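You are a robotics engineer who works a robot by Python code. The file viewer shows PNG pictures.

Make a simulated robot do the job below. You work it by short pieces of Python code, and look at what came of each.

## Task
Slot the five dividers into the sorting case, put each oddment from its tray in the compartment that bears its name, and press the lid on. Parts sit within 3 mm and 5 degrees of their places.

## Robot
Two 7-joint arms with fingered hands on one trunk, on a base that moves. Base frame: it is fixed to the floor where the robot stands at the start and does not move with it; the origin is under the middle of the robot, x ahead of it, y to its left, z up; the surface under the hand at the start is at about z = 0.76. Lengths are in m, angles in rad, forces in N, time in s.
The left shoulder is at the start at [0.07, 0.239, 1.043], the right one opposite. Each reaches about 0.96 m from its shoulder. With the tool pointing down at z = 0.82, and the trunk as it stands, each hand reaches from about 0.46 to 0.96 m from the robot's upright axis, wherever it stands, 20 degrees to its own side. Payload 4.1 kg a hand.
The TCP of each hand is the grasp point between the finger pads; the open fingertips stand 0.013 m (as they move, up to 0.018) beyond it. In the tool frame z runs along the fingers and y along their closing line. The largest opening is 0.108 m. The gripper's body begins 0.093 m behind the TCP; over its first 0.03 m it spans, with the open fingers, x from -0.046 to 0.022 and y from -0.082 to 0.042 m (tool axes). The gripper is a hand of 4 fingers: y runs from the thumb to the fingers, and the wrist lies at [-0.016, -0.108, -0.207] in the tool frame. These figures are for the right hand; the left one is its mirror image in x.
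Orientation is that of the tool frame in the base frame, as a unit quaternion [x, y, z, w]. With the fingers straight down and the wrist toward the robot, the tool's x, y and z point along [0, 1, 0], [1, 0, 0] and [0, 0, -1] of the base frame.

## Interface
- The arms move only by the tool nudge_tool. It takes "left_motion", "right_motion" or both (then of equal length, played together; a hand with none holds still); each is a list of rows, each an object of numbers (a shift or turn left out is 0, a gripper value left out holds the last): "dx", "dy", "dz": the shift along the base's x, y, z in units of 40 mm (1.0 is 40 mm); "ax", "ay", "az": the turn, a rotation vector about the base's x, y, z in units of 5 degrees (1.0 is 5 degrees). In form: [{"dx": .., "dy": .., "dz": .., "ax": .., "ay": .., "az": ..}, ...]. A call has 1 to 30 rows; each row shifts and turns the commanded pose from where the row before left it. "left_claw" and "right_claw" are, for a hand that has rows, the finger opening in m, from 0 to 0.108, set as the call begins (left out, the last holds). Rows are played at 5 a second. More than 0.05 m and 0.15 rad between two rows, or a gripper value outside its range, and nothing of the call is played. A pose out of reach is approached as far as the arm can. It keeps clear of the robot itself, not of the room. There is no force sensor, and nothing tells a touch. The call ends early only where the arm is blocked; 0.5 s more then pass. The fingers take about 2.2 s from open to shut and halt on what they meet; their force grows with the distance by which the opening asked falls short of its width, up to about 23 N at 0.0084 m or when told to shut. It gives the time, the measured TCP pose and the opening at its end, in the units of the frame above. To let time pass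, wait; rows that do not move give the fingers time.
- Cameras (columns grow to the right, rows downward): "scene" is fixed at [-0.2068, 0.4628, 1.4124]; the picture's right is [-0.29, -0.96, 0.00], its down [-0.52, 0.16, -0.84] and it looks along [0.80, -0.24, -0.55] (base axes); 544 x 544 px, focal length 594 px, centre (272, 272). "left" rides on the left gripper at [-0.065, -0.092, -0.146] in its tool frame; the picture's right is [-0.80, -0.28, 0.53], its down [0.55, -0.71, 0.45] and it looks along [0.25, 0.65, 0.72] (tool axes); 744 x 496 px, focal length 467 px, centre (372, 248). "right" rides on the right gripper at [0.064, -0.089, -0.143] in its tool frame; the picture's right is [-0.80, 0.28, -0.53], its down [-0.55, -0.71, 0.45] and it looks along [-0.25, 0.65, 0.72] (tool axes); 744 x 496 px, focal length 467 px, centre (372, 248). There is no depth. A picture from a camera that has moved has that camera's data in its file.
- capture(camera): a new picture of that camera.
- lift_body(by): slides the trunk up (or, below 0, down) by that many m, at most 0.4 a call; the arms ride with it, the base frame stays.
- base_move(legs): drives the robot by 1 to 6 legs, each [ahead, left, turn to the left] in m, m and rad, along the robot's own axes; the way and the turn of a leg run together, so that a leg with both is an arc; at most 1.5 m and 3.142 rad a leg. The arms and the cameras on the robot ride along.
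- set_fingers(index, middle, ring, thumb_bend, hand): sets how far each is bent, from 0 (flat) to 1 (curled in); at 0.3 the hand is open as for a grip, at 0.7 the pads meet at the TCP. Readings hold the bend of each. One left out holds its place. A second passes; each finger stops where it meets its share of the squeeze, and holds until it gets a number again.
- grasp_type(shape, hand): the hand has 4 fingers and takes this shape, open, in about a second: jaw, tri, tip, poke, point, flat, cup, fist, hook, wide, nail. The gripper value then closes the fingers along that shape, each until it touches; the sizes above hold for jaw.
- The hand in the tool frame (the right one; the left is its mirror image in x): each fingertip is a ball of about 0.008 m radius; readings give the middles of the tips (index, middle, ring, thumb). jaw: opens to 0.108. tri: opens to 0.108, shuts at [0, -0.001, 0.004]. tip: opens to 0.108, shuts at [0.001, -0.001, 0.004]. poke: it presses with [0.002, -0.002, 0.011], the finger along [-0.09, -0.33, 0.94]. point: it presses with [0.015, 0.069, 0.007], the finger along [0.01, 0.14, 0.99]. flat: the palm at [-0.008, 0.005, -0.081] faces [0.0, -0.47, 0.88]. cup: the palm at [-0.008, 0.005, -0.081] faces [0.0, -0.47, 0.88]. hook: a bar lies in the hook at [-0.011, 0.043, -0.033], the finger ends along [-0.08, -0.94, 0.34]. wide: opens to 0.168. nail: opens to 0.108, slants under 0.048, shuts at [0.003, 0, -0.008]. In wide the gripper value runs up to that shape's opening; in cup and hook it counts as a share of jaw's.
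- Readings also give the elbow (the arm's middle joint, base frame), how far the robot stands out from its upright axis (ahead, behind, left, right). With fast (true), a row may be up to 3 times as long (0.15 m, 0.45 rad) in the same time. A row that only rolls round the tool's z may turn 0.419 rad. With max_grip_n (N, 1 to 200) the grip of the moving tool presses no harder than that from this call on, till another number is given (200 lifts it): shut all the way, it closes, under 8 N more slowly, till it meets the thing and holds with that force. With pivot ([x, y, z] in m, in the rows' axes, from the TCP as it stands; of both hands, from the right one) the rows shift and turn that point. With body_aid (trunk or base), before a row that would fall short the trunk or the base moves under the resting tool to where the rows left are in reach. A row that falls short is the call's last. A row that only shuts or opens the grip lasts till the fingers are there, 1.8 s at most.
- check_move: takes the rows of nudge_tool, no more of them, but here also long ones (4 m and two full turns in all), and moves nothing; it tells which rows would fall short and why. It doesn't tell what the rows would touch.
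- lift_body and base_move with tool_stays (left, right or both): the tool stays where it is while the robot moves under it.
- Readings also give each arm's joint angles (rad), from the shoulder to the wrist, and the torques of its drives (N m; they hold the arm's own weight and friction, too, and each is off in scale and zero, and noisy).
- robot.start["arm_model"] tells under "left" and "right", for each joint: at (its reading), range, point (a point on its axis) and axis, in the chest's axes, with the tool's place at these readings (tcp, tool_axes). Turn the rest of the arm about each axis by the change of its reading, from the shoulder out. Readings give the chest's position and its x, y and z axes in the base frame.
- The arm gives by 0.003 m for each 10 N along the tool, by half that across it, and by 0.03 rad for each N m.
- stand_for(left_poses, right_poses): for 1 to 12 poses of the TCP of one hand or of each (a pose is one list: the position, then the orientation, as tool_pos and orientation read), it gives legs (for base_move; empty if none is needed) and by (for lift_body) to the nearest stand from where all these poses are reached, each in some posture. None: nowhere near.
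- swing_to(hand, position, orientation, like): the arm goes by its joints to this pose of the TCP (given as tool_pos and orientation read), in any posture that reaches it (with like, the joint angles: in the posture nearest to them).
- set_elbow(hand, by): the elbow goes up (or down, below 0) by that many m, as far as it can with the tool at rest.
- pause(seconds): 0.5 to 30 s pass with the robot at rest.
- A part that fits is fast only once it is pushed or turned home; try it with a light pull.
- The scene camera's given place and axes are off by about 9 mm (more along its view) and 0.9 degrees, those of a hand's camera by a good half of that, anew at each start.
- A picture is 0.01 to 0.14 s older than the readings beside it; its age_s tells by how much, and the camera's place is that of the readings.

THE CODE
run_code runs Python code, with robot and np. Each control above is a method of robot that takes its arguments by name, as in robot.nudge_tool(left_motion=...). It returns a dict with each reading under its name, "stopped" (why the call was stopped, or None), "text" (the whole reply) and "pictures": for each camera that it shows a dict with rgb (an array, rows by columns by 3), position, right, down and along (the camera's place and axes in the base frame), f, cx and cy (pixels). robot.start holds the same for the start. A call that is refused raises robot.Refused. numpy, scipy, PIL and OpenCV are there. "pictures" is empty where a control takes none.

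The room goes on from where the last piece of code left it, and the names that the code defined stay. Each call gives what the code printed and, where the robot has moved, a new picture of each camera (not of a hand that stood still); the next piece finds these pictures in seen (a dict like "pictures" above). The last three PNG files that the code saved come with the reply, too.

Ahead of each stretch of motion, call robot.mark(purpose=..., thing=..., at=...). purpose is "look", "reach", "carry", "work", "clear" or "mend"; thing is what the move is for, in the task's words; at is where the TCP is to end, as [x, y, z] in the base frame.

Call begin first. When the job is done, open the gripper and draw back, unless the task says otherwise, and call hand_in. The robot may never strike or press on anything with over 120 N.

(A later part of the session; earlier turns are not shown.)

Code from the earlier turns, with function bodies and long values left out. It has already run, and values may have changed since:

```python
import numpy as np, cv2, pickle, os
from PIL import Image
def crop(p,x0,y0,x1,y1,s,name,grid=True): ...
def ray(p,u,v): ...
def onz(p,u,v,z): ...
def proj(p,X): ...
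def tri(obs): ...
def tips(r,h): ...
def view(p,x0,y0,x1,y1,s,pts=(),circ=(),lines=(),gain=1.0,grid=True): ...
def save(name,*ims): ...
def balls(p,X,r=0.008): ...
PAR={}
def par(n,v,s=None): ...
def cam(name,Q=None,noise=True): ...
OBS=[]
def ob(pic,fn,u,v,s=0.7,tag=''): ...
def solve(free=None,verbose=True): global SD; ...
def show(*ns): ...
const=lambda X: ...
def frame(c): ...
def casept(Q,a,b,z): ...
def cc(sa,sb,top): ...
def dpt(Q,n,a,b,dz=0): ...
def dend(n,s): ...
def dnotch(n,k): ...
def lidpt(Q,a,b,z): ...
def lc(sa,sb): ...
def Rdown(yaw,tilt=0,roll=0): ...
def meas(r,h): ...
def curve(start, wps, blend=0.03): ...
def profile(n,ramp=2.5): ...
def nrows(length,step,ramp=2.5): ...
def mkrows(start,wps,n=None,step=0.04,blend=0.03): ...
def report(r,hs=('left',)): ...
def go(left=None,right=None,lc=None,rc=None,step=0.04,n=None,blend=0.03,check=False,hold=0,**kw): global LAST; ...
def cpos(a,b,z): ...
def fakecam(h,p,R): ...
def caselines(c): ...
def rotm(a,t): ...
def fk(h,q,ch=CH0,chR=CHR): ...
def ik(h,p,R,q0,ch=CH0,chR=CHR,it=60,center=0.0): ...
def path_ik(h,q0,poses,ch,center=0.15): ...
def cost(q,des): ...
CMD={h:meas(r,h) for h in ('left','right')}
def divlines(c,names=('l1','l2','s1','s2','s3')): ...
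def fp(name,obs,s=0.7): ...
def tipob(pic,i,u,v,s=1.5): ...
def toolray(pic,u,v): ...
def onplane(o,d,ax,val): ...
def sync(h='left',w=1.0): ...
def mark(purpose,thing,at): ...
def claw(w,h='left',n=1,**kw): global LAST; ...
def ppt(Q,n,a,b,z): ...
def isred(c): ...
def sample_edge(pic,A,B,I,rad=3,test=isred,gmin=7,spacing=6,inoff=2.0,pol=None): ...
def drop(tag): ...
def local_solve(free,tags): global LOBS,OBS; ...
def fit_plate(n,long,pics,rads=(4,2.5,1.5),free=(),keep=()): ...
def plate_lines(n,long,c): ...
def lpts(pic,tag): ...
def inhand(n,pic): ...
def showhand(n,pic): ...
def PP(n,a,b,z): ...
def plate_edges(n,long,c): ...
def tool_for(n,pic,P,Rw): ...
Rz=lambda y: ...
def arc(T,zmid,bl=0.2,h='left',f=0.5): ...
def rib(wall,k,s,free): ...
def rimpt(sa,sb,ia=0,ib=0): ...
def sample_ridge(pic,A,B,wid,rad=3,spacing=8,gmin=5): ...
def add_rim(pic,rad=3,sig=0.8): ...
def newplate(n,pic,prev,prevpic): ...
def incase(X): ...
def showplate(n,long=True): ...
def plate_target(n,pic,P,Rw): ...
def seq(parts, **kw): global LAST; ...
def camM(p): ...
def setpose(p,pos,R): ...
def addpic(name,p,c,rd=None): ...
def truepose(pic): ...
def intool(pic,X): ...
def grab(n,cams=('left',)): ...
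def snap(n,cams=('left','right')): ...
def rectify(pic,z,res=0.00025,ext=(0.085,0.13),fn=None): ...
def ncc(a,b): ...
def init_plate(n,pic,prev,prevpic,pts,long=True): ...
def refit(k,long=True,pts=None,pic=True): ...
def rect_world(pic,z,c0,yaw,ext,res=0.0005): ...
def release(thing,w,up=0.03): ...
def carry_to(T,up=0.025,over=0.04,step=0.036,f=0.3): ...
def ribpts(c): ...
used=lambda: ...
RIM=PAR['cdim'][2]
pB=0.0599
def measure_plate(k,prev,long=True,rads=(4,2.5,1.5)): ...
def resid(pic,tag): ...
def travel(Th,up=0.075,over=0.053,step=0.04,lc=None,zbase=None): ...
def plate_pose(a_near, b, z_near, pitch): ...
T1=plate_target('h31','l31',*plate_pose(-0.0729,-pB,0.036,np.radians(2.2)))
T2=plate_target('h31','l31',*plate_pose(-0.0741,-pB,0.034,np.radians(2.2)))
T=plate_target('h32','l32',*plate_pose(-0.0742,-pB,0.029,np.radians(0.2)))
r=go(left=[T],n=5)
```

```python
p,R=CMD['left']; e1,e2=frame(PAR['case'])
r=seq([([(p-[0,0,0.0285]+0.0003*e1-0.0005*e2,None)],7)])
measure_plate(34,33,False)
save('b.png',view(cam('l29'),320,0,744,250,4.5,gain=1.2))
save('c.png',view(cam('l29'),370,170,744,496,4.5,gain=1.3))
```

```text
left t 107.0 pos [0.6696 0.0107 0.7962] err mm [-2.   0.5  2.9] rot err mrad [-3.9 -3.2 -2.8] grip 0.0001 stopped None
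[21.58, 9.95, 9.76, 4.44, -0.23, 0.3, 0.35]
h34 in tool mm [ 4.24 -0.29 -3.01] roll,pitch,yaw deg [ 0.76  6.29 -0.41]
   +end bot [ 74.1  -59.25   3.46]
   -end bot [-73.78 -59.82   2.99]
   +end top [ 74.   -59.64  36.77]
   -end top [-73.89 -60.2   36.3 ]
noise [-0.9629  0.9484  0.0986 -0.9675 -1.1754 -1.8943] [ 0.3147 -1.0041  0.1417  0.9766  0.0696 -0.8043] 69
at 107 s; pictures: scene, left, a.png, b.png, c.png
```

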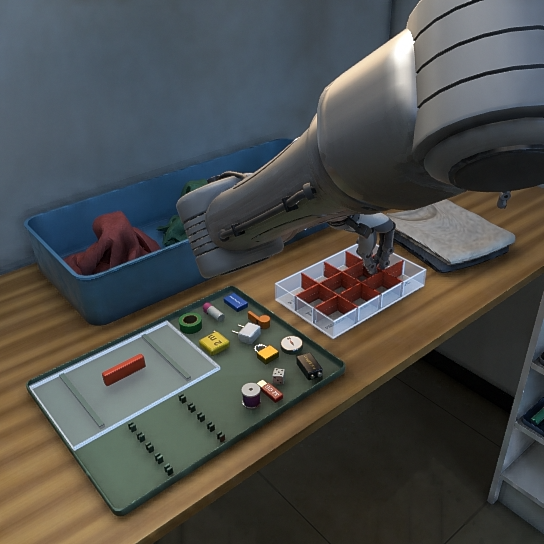

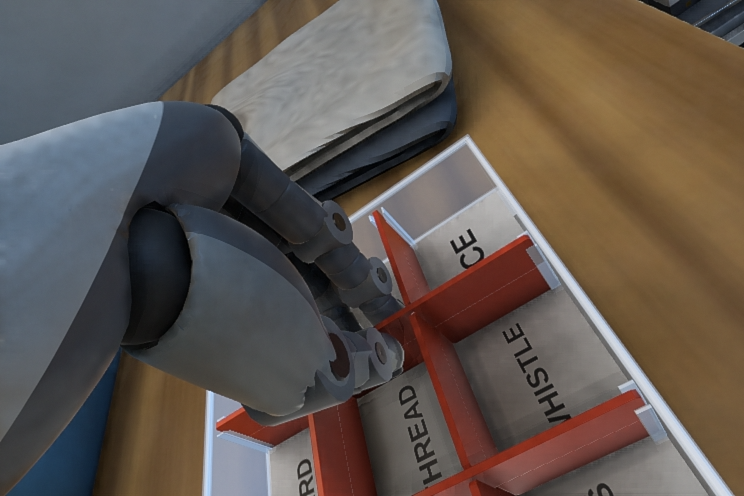

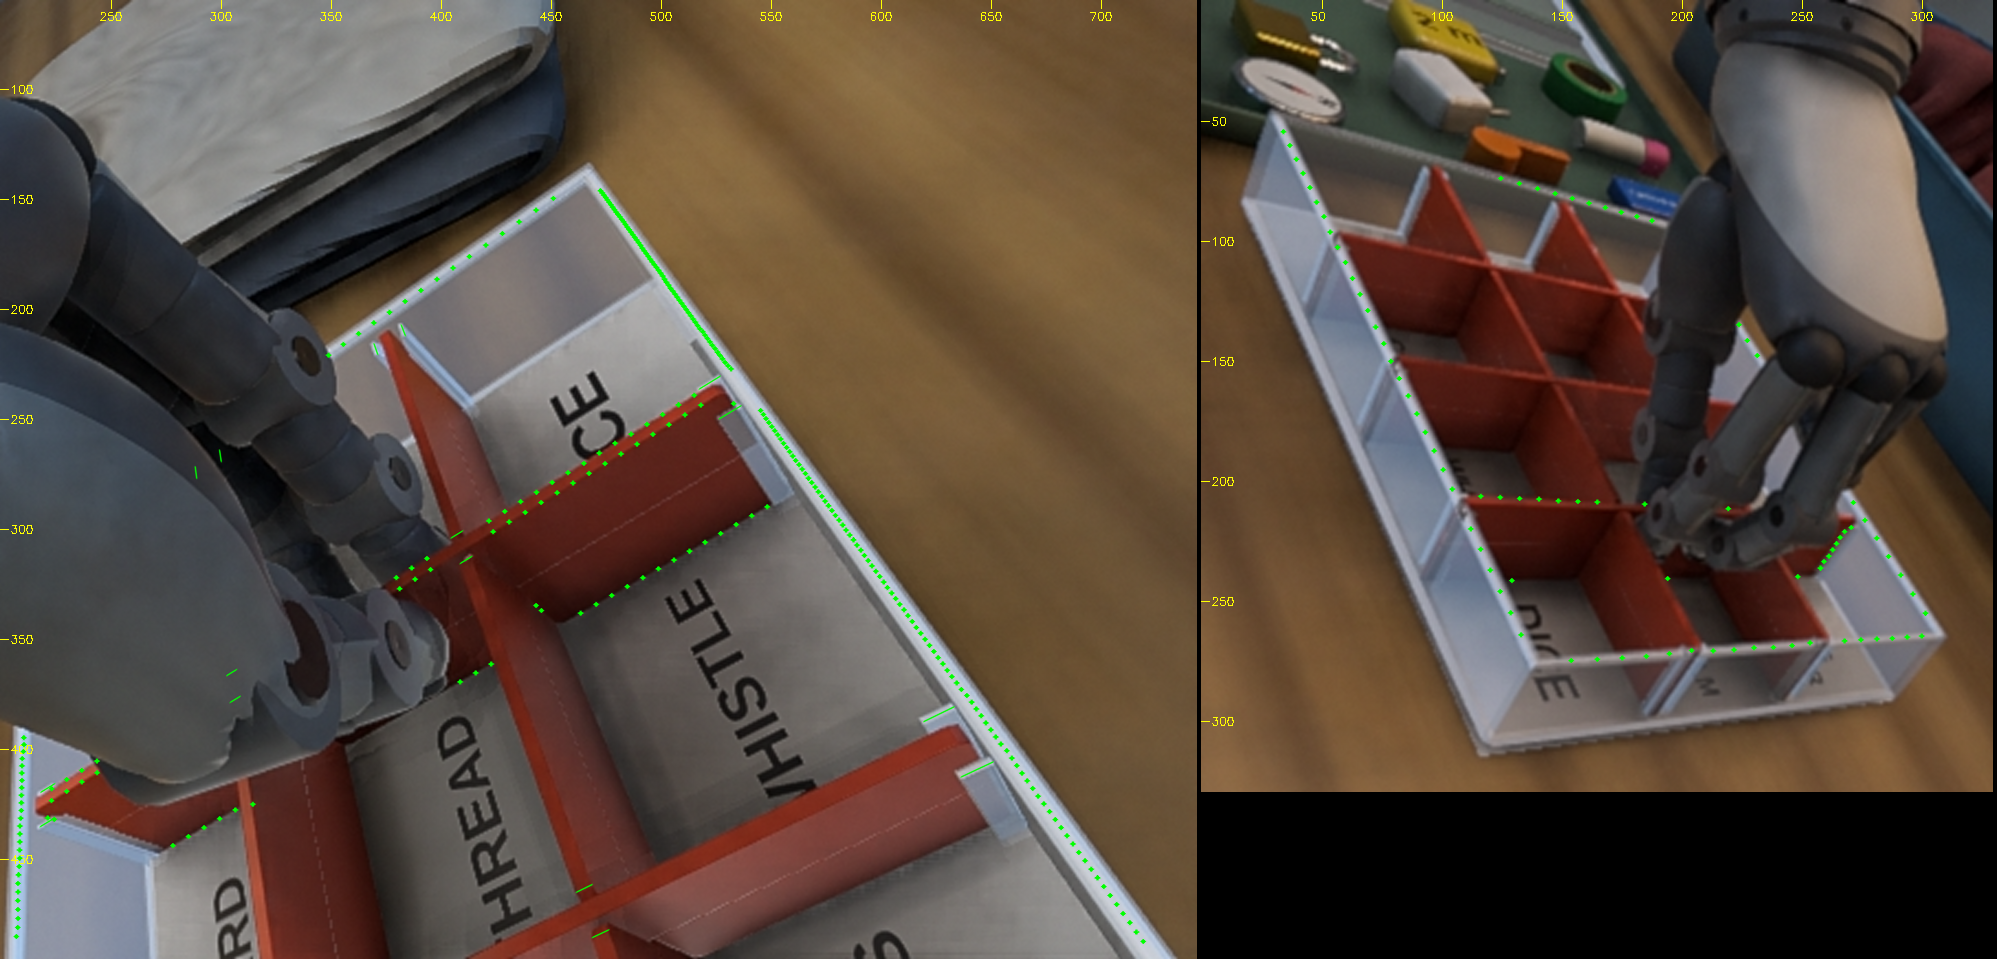

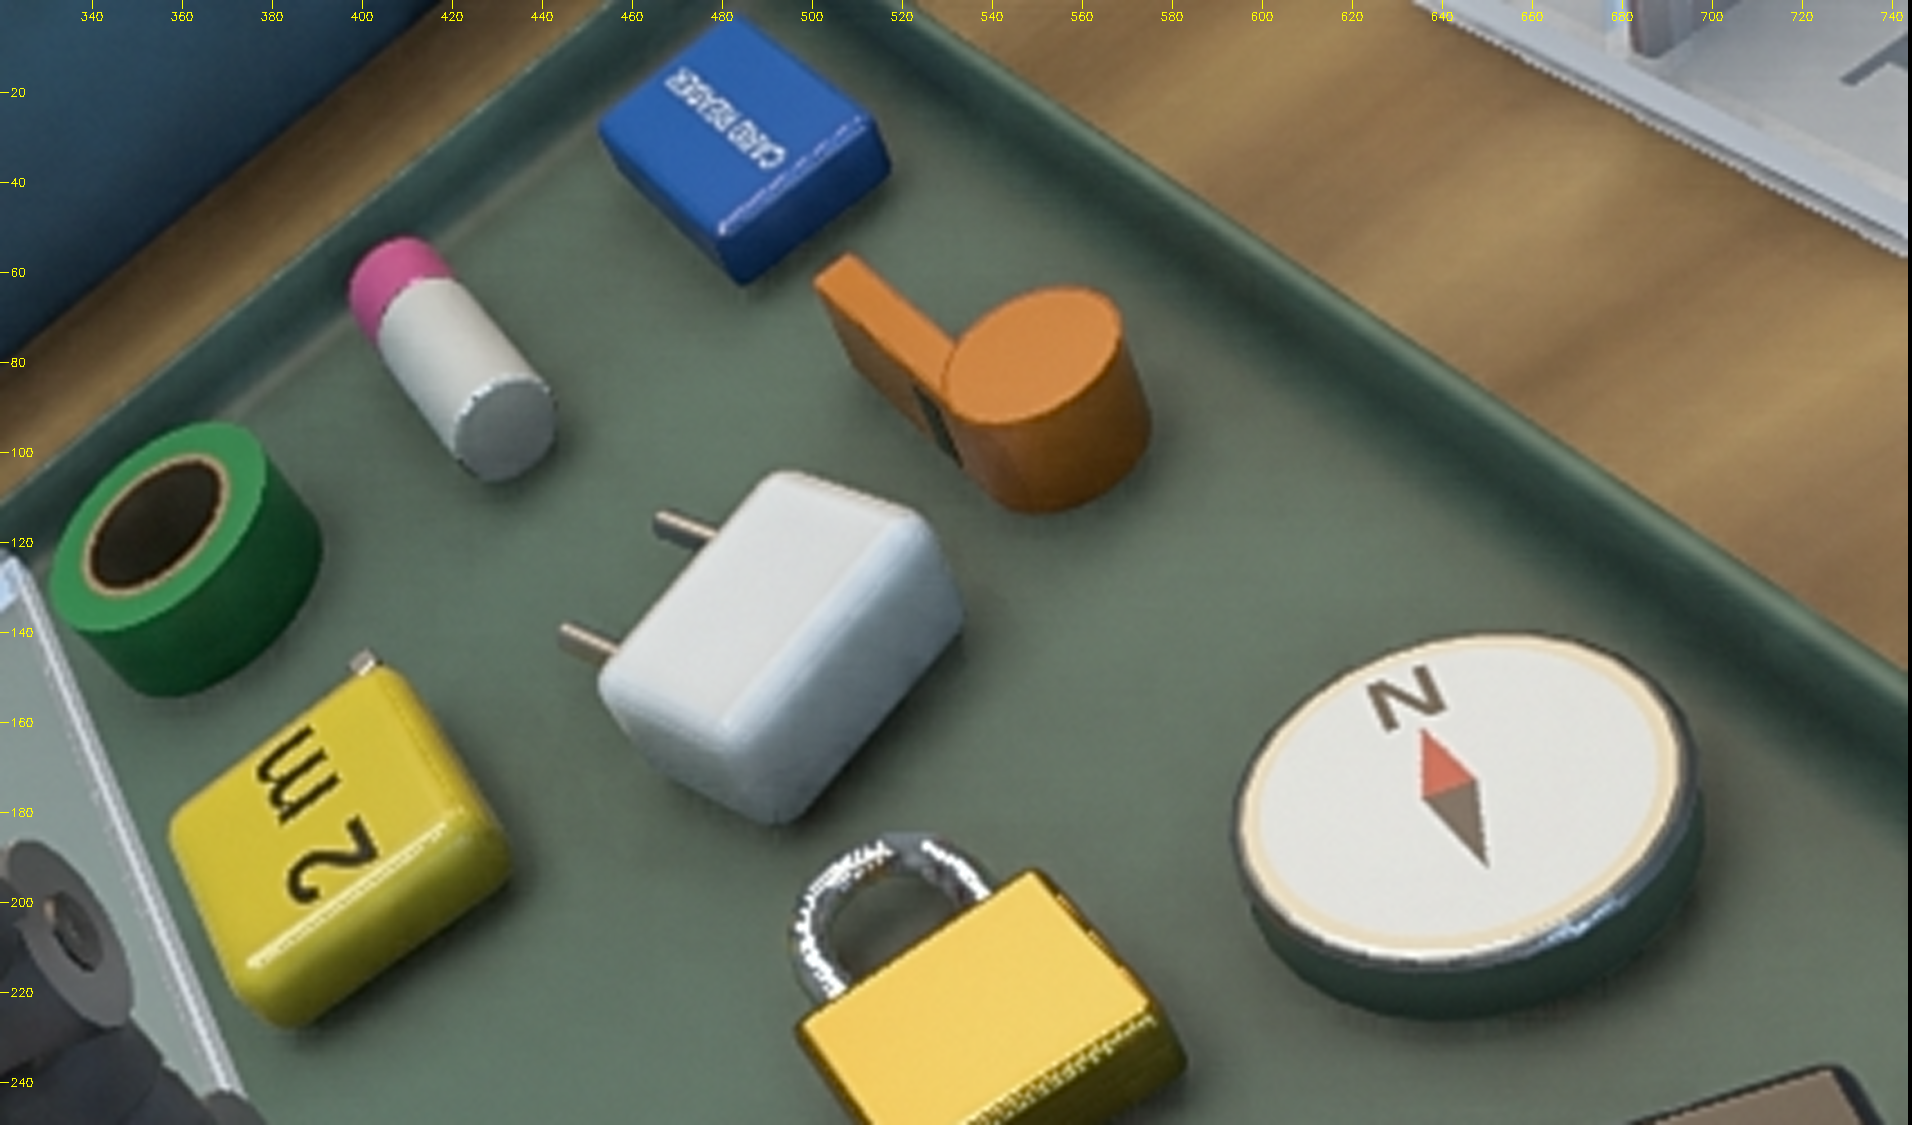

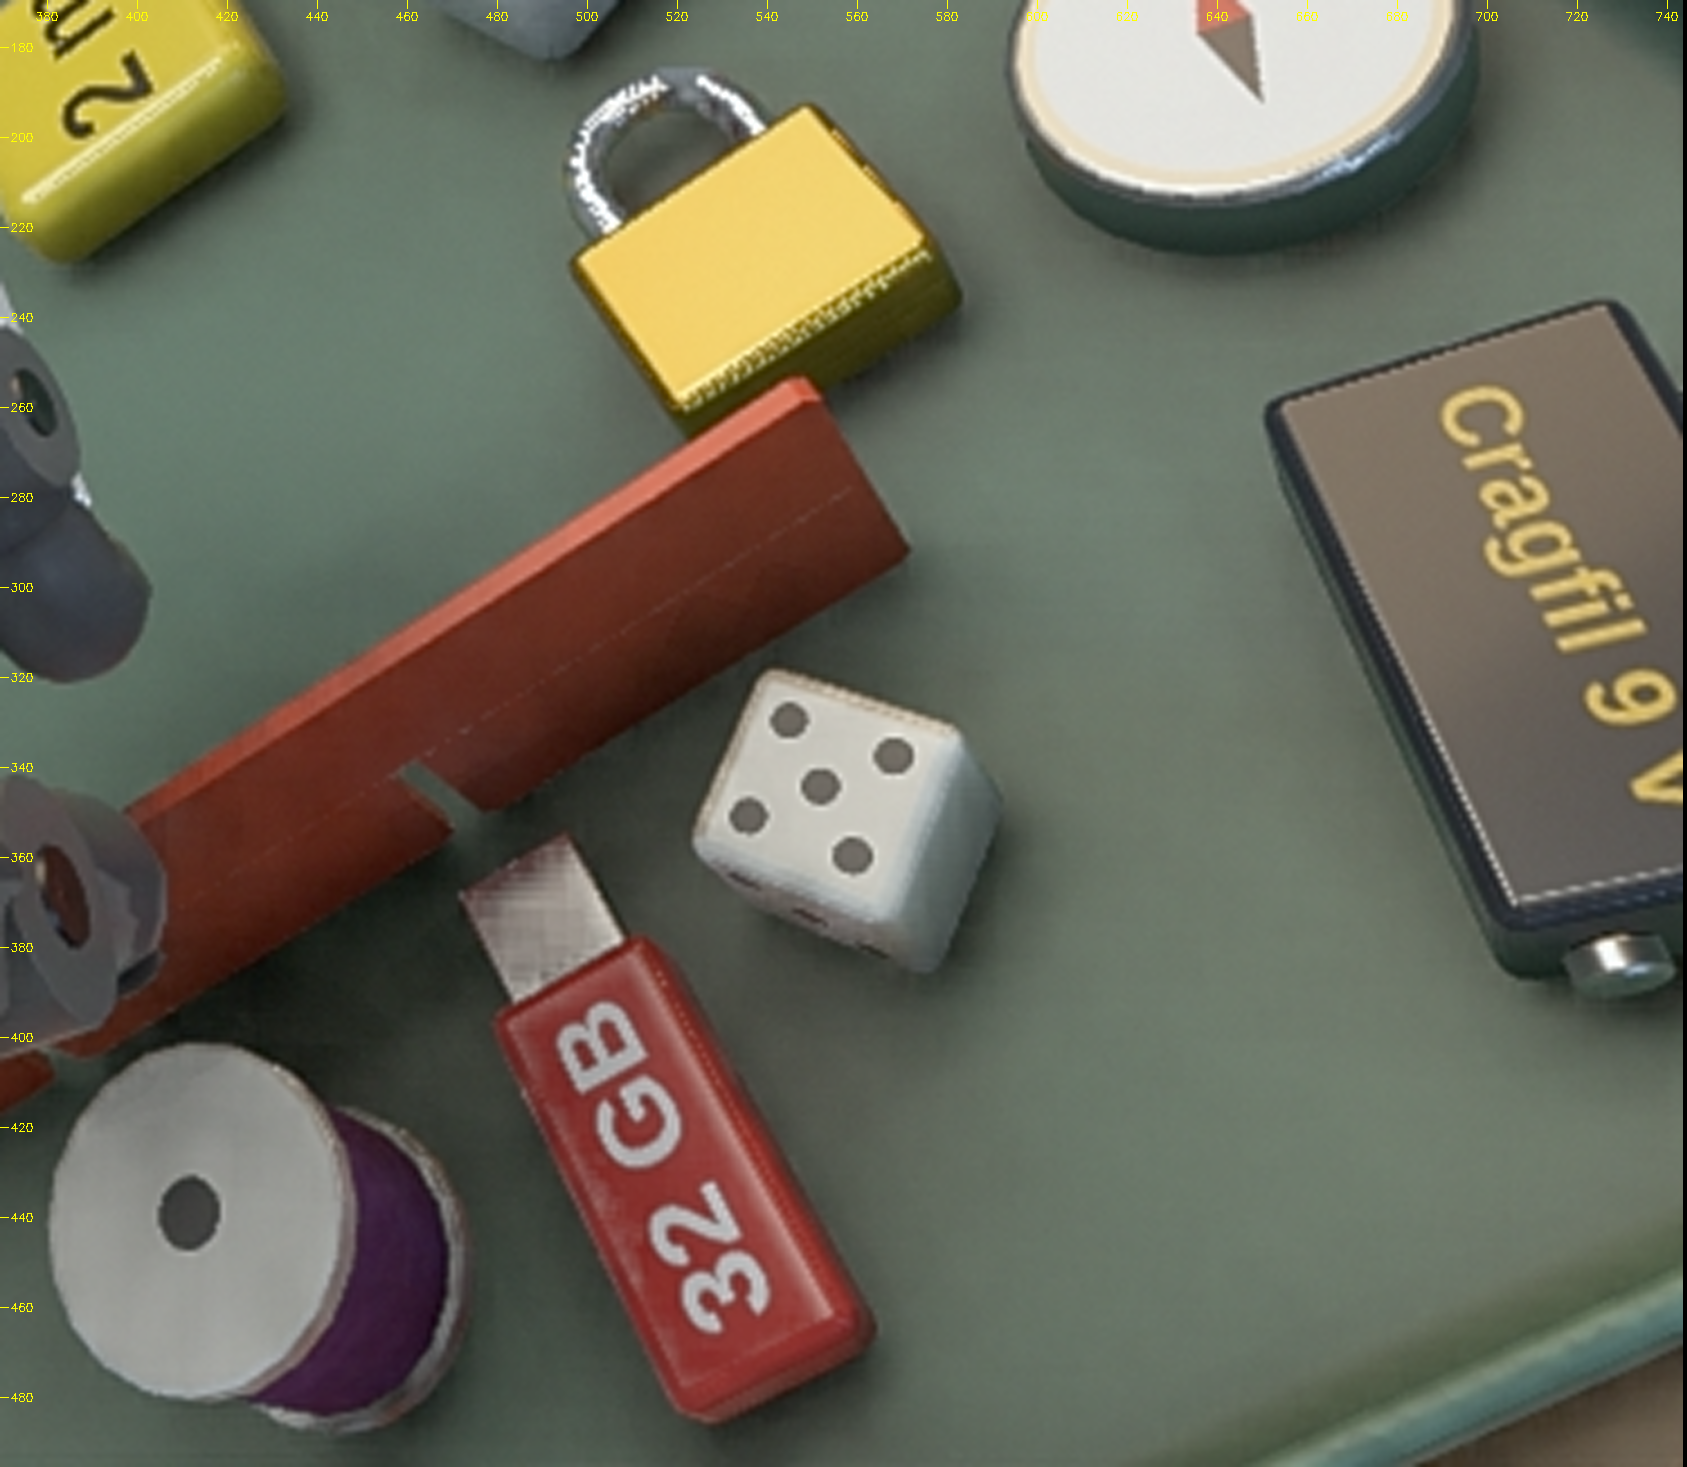

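```python
save('a.png',view(cam('l30'),350,30,744,330,5,gain=1.2))
save('b.png',view(cam('l16'),370,0,744,340,4.5,gain=1.2))
save('c.png',view(cam('r1'),0,0,230,110,8,gain=1.4))
```

```text
at 107 s; pictures: a.png, b.png, c.png
```

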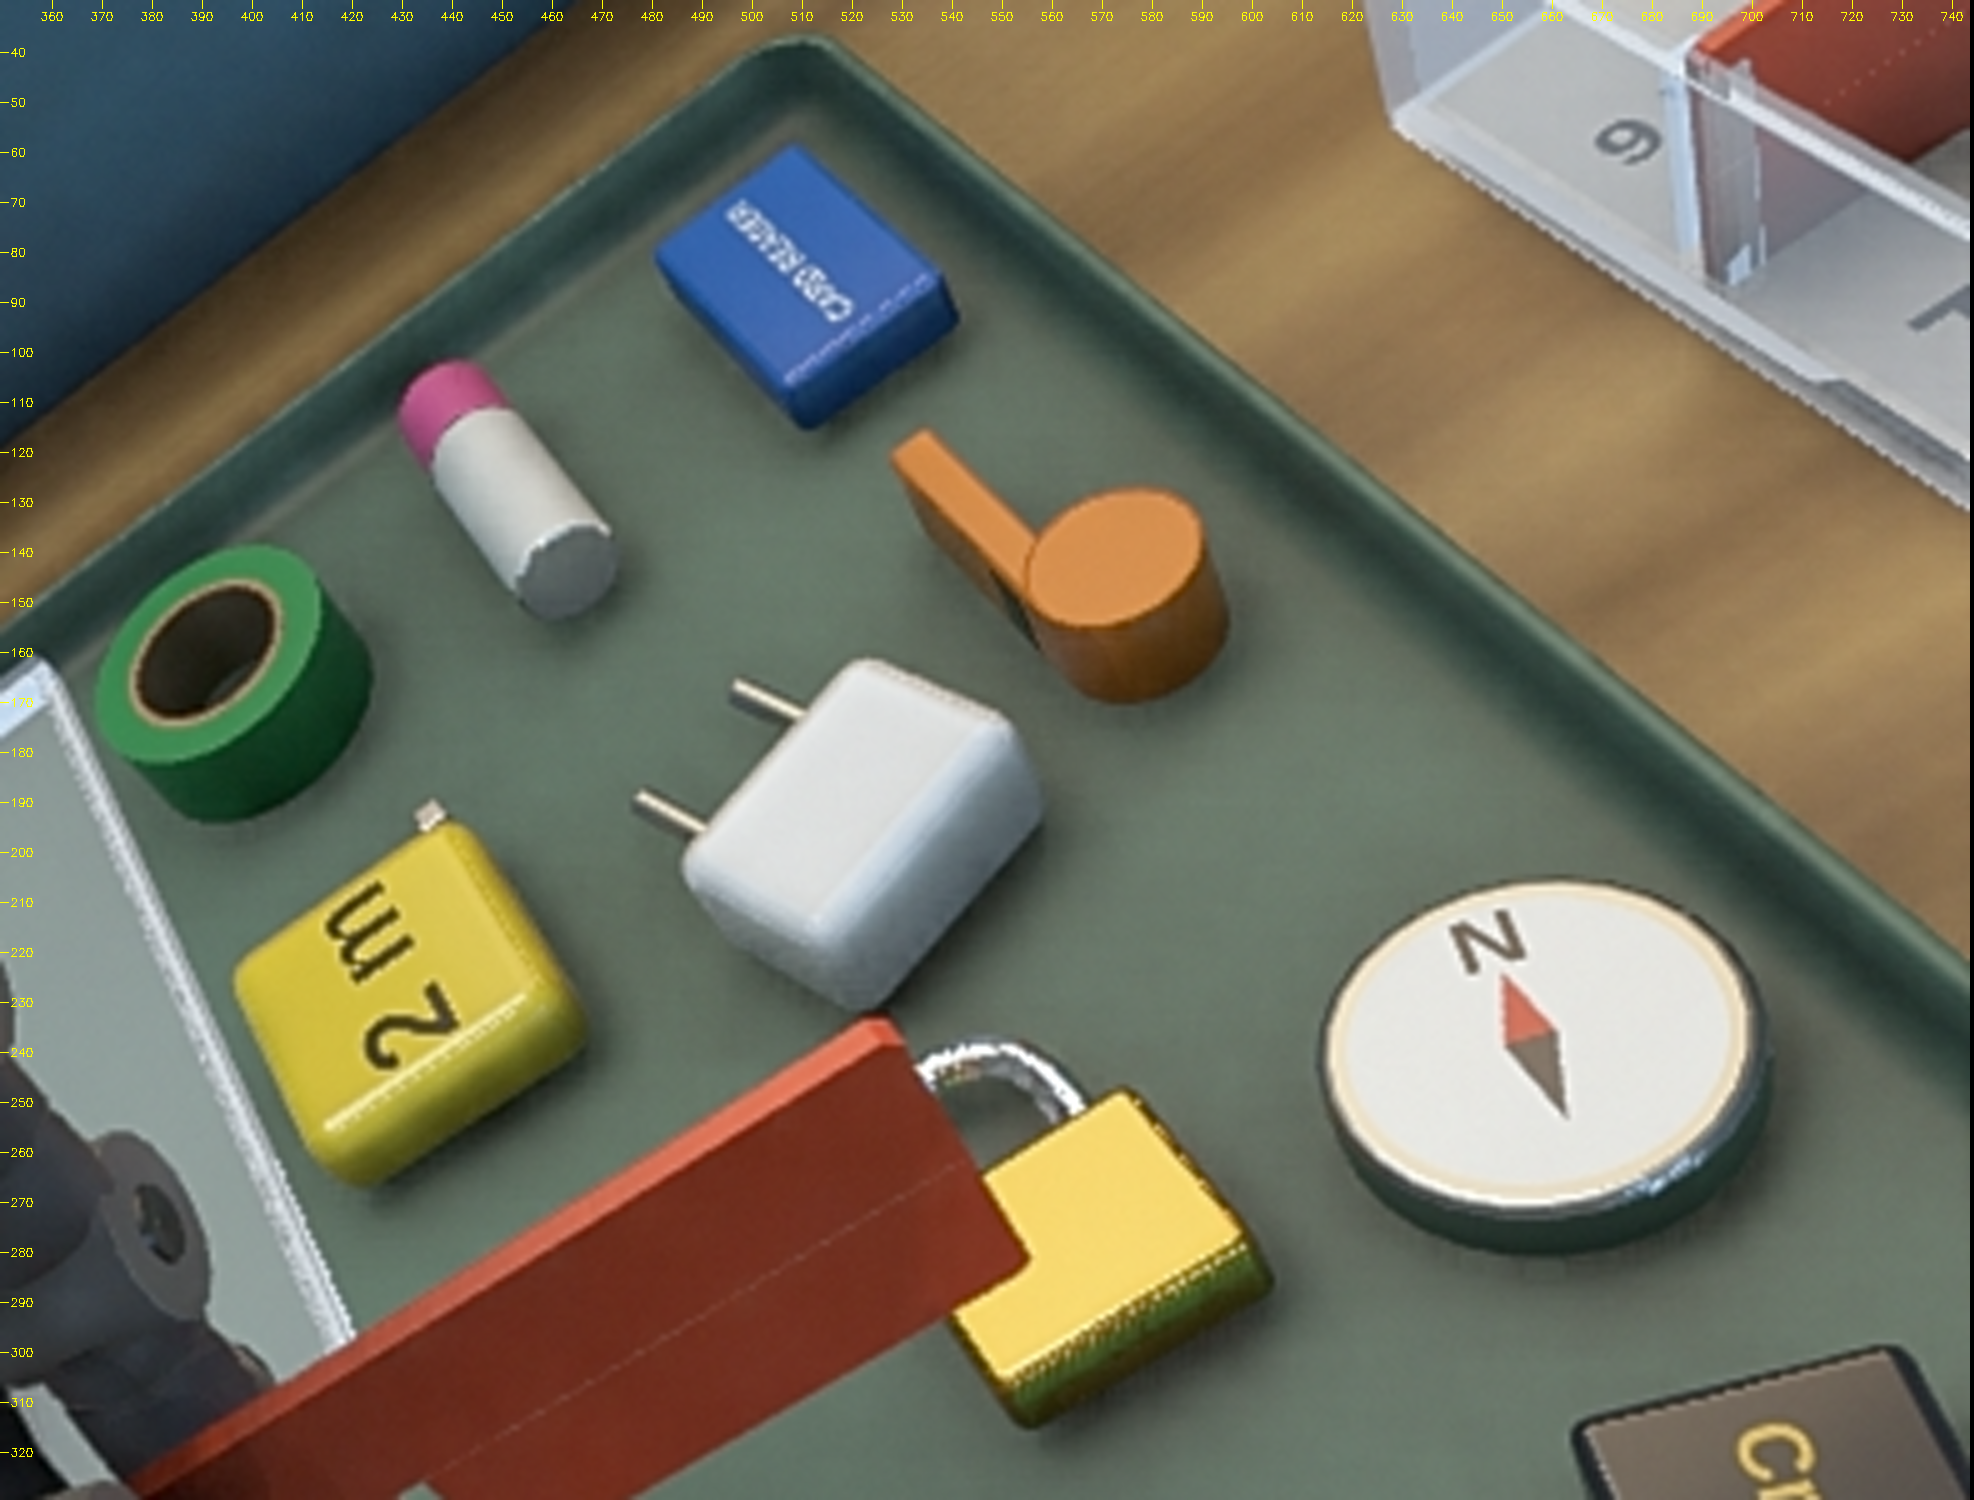

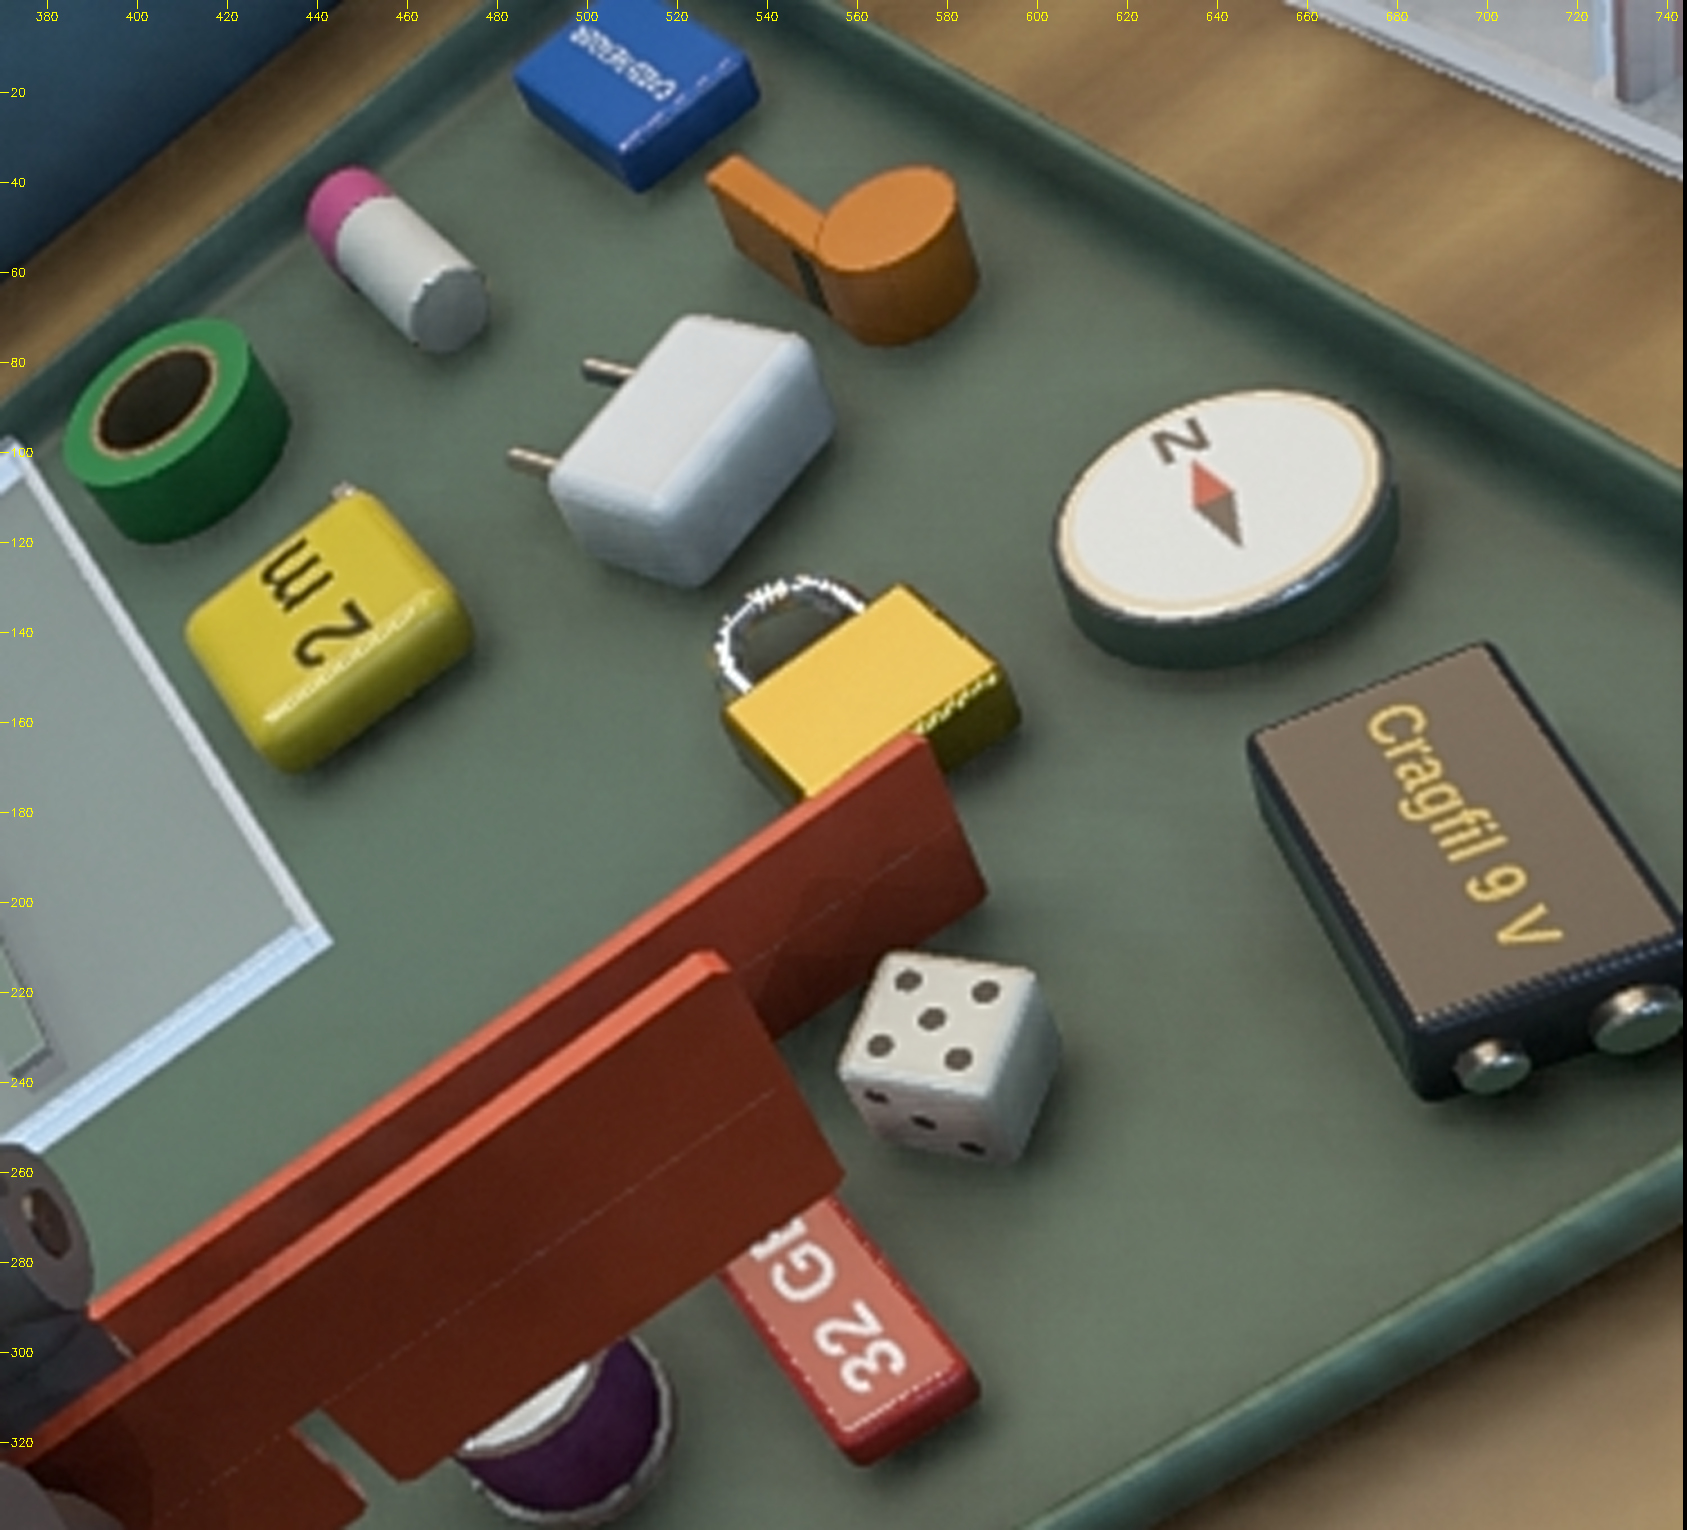

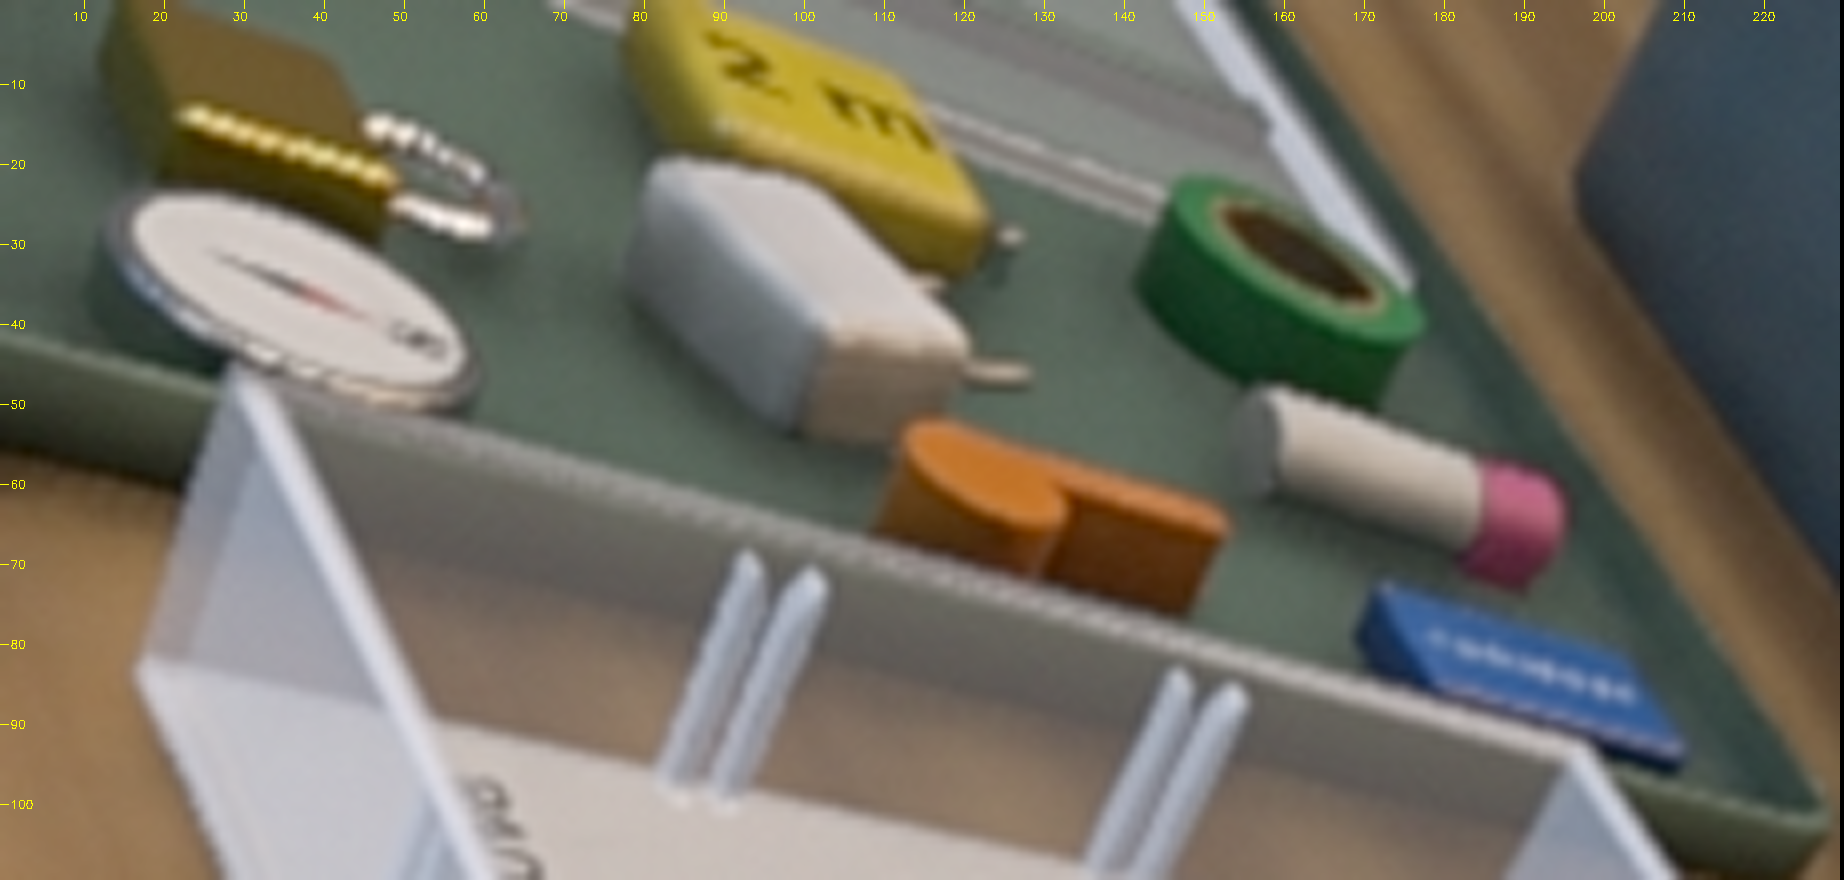

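```python
n0=len(OBS)
F={'f_dice':[('l29',551.7,344.3),('l15',548,179.5),('l16',576.5,225.7),('l30',580,384.5),('s0',278.3,371.5)],
'f_compass':[('l29',641.5,174.5),('l30',655.7,237.3),('l16',639.3,110.7),('l15',620.7,53.5),('r1',36.7,35.5),('s0',291,342.3)],
'f_padlock':[('l29',548.7,193.3),('l30',574,247.5),('l16',570,129.7),('l15',545,80),('s0',269.3,344.7)],
'f_cell':[('l29',654.5,259.5),('l15',630,107.7),('l16',649,162.7),('l30',667,315)],
'f_stick':[('l29',495,355),('l15',501.7,205.5),('l30',529.3,389.5),('s0',261.7,379.7)],
'f_tapem':[('l29',399.7,160.7+21),('l30',436.7,226.5),('l16',446,132.5)],
'f_pin':[('l29',465.5,115),('l30',496.5,166.5),('l16',499.5,81),('l0',654.7,162.5),('r1',127.7,46)],
'f_whistle':[('l29',508.3,56),('l30',534.5,115.7),('l16',533,34),('l0',665,121.5),('r1',152.7,66)],
'f_whistlec':[('l29',549.3,78),('l30',572.7,141),('l16',566.7,48),('l0',712.7,128.7),('r1',122.7,58.7),('s0',263.7,318.3)],
'f_card':[('l29',481,26),('l30',507.7,82),('l16',508.3,13),('l0',616.3,109.7),('r1',191,83),('s0',235,299.7)],
'f_tape':[('l29',354.3,116),('l30',391.3,160),('l16',404.3,88),('l0',550,186),('l1',603.7,87.3),('r1',162,31.3),('s0',189.7,319)],
'f_balm':[('l29',431.7,94.7),('l30',462.7,143.7),('l16',469.3,68.3),('l1',700.3,64),('l0',607.3,157),('r1',156.5,55)],
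'f_thread':[('l15',434.5,260),('l21',657.5,187.5),('l22',678.5,248.5),('l29',411.3,439),('l30',461.7,463.3),('s0',250.3,388.8)]}
F['f_tapem']=[('l29',399.7,181.5),('l30',436.7,226.5),('l16',446,132.5),('l1',698,151),('l0',639.7,214)]
for k,o in F.items(): fp(k,o,0.8)
local_solve(list(F)+['n_l15','n_l16','n_l29','n_l30','n_l21','n_l22'],list(F))
TF=0.7645
for k,o in F.items(): print(k,PAR[k],'h',round((PAR[k][2]-TF)*1000,1),[tuple((proj(cam(p),PAR[k])-(u,v)).round(1)) for p,u,v in o if np.abs(proj(cam(p),PAR[k])-(u,v)).max()>1.5])
print(PAR['h29'],PAR['t2'])
```

```text
f_dice [0.4627 0.2691 0.7822] h 17.7 []
f_compass [0.5317 0.2253 0.7756] h 11.1 []
f_padlock [0.5357 0.2622 0.7759] h 11.4 []
f_cell [0.4902 0.2294 0.7797] h 15.2 []
f_stick [0.4657 0.295  0.7703] h 5.8 []
f_tapem [0.5698 0.3398 0.781 ] h 16.5 [(np.float64(1.7), np.float64(0.1)), (np.float64(-2.3), np.float64(1.2))]
f_pin [0.6072 0.2997 0.7754] h 10.9 []
f_whistle [0.6343 0.2706 0.7802] h 15.7 []
f_whistlec [0.6035 0.252  0.7802] h 15.7 []
f_card [0.6808 0.286  0.7753] h 10.8 []
f_tape [0.6418 0.3773 0.7816] h 17.1 []
f_balm [0.6403 0.3226 0.7729] h 8.4 []
f_thread [0.4297 0.3225 0.7918] h 27.3 []
[0.4601 0.3297 0.7979 0.0005 0.0034 0.4263] [0.4616 0.3301 0.7973 0.0134 0.0115 0.4334]
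at 107 s; pictures: none, as the robot has not moved
```

```python
YC=PAR['case'][2]; E1,E2=frame(PAR['case'])
def tile(pic,c,z,label,ext=0.035,res=0.00015,yaw=None):
    im=np.ascontiguousarray(rect_world(pic,z,c,YC if yaw is None else yaw,(ext,ext),res)); n=im.shape[0]
    im=(255*(im/255.)**0.8).astype(np.uint8)
    for k in range(-30,31,10):
        x=int((ext-k/1000)/res)
        for k2 in range(-30,31,10):
            y=int((ext-k2/1000)/res); cv2.drawMarker(im,(x,y),(0,255,255),cv2.MARKER_CROSS,9 if(k or k2) else 21,1)
    cv2.putText(im,label,(4,14),cv2.FONT_HERSHEY_SIMPLEX,0.5,(255,255,0),1); return im
init={'dice':('l29',PAR['f_dice'],.0177),'compass':('l30',PAR['f_compass'],.011),'padlock':('l29',PAR['f_padlock']-0.006*E1+0.014*E2,.0114),'cell':('l16',PAR['f_cell']-0.02*E1-0.012*E2,.0152),
'stick':('l29',PAR['f_stick']-0.022*E1+0.006*E2,.008),'tapem':('l30',PAR['f_tapem']+0.003*E1,.0165),'plug':('l30',PAR['f_pin']-0.024*E1,.021),'whistle':('l30',PAR['f_whistlec']+0.012*E1,.0157),
'card':('l30',PAR['f_card'],.0108),'tape':('l30',PAR['f_tape'],.0171),'balm':('l0',PAR['f_balm']+0.02*E1,.008),'thread':('l30',PAR['f_thread'],.028)}
T_=[tile(p,c,TF+h,k) for k,(p,c,h) in init.items()]
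Image.fromarray(np.vstack([np.hstack(T_[i:i+4]) for i in(0,4,8)])).save('a.png')
```

```text
at 107 s; pictures: a.png
```

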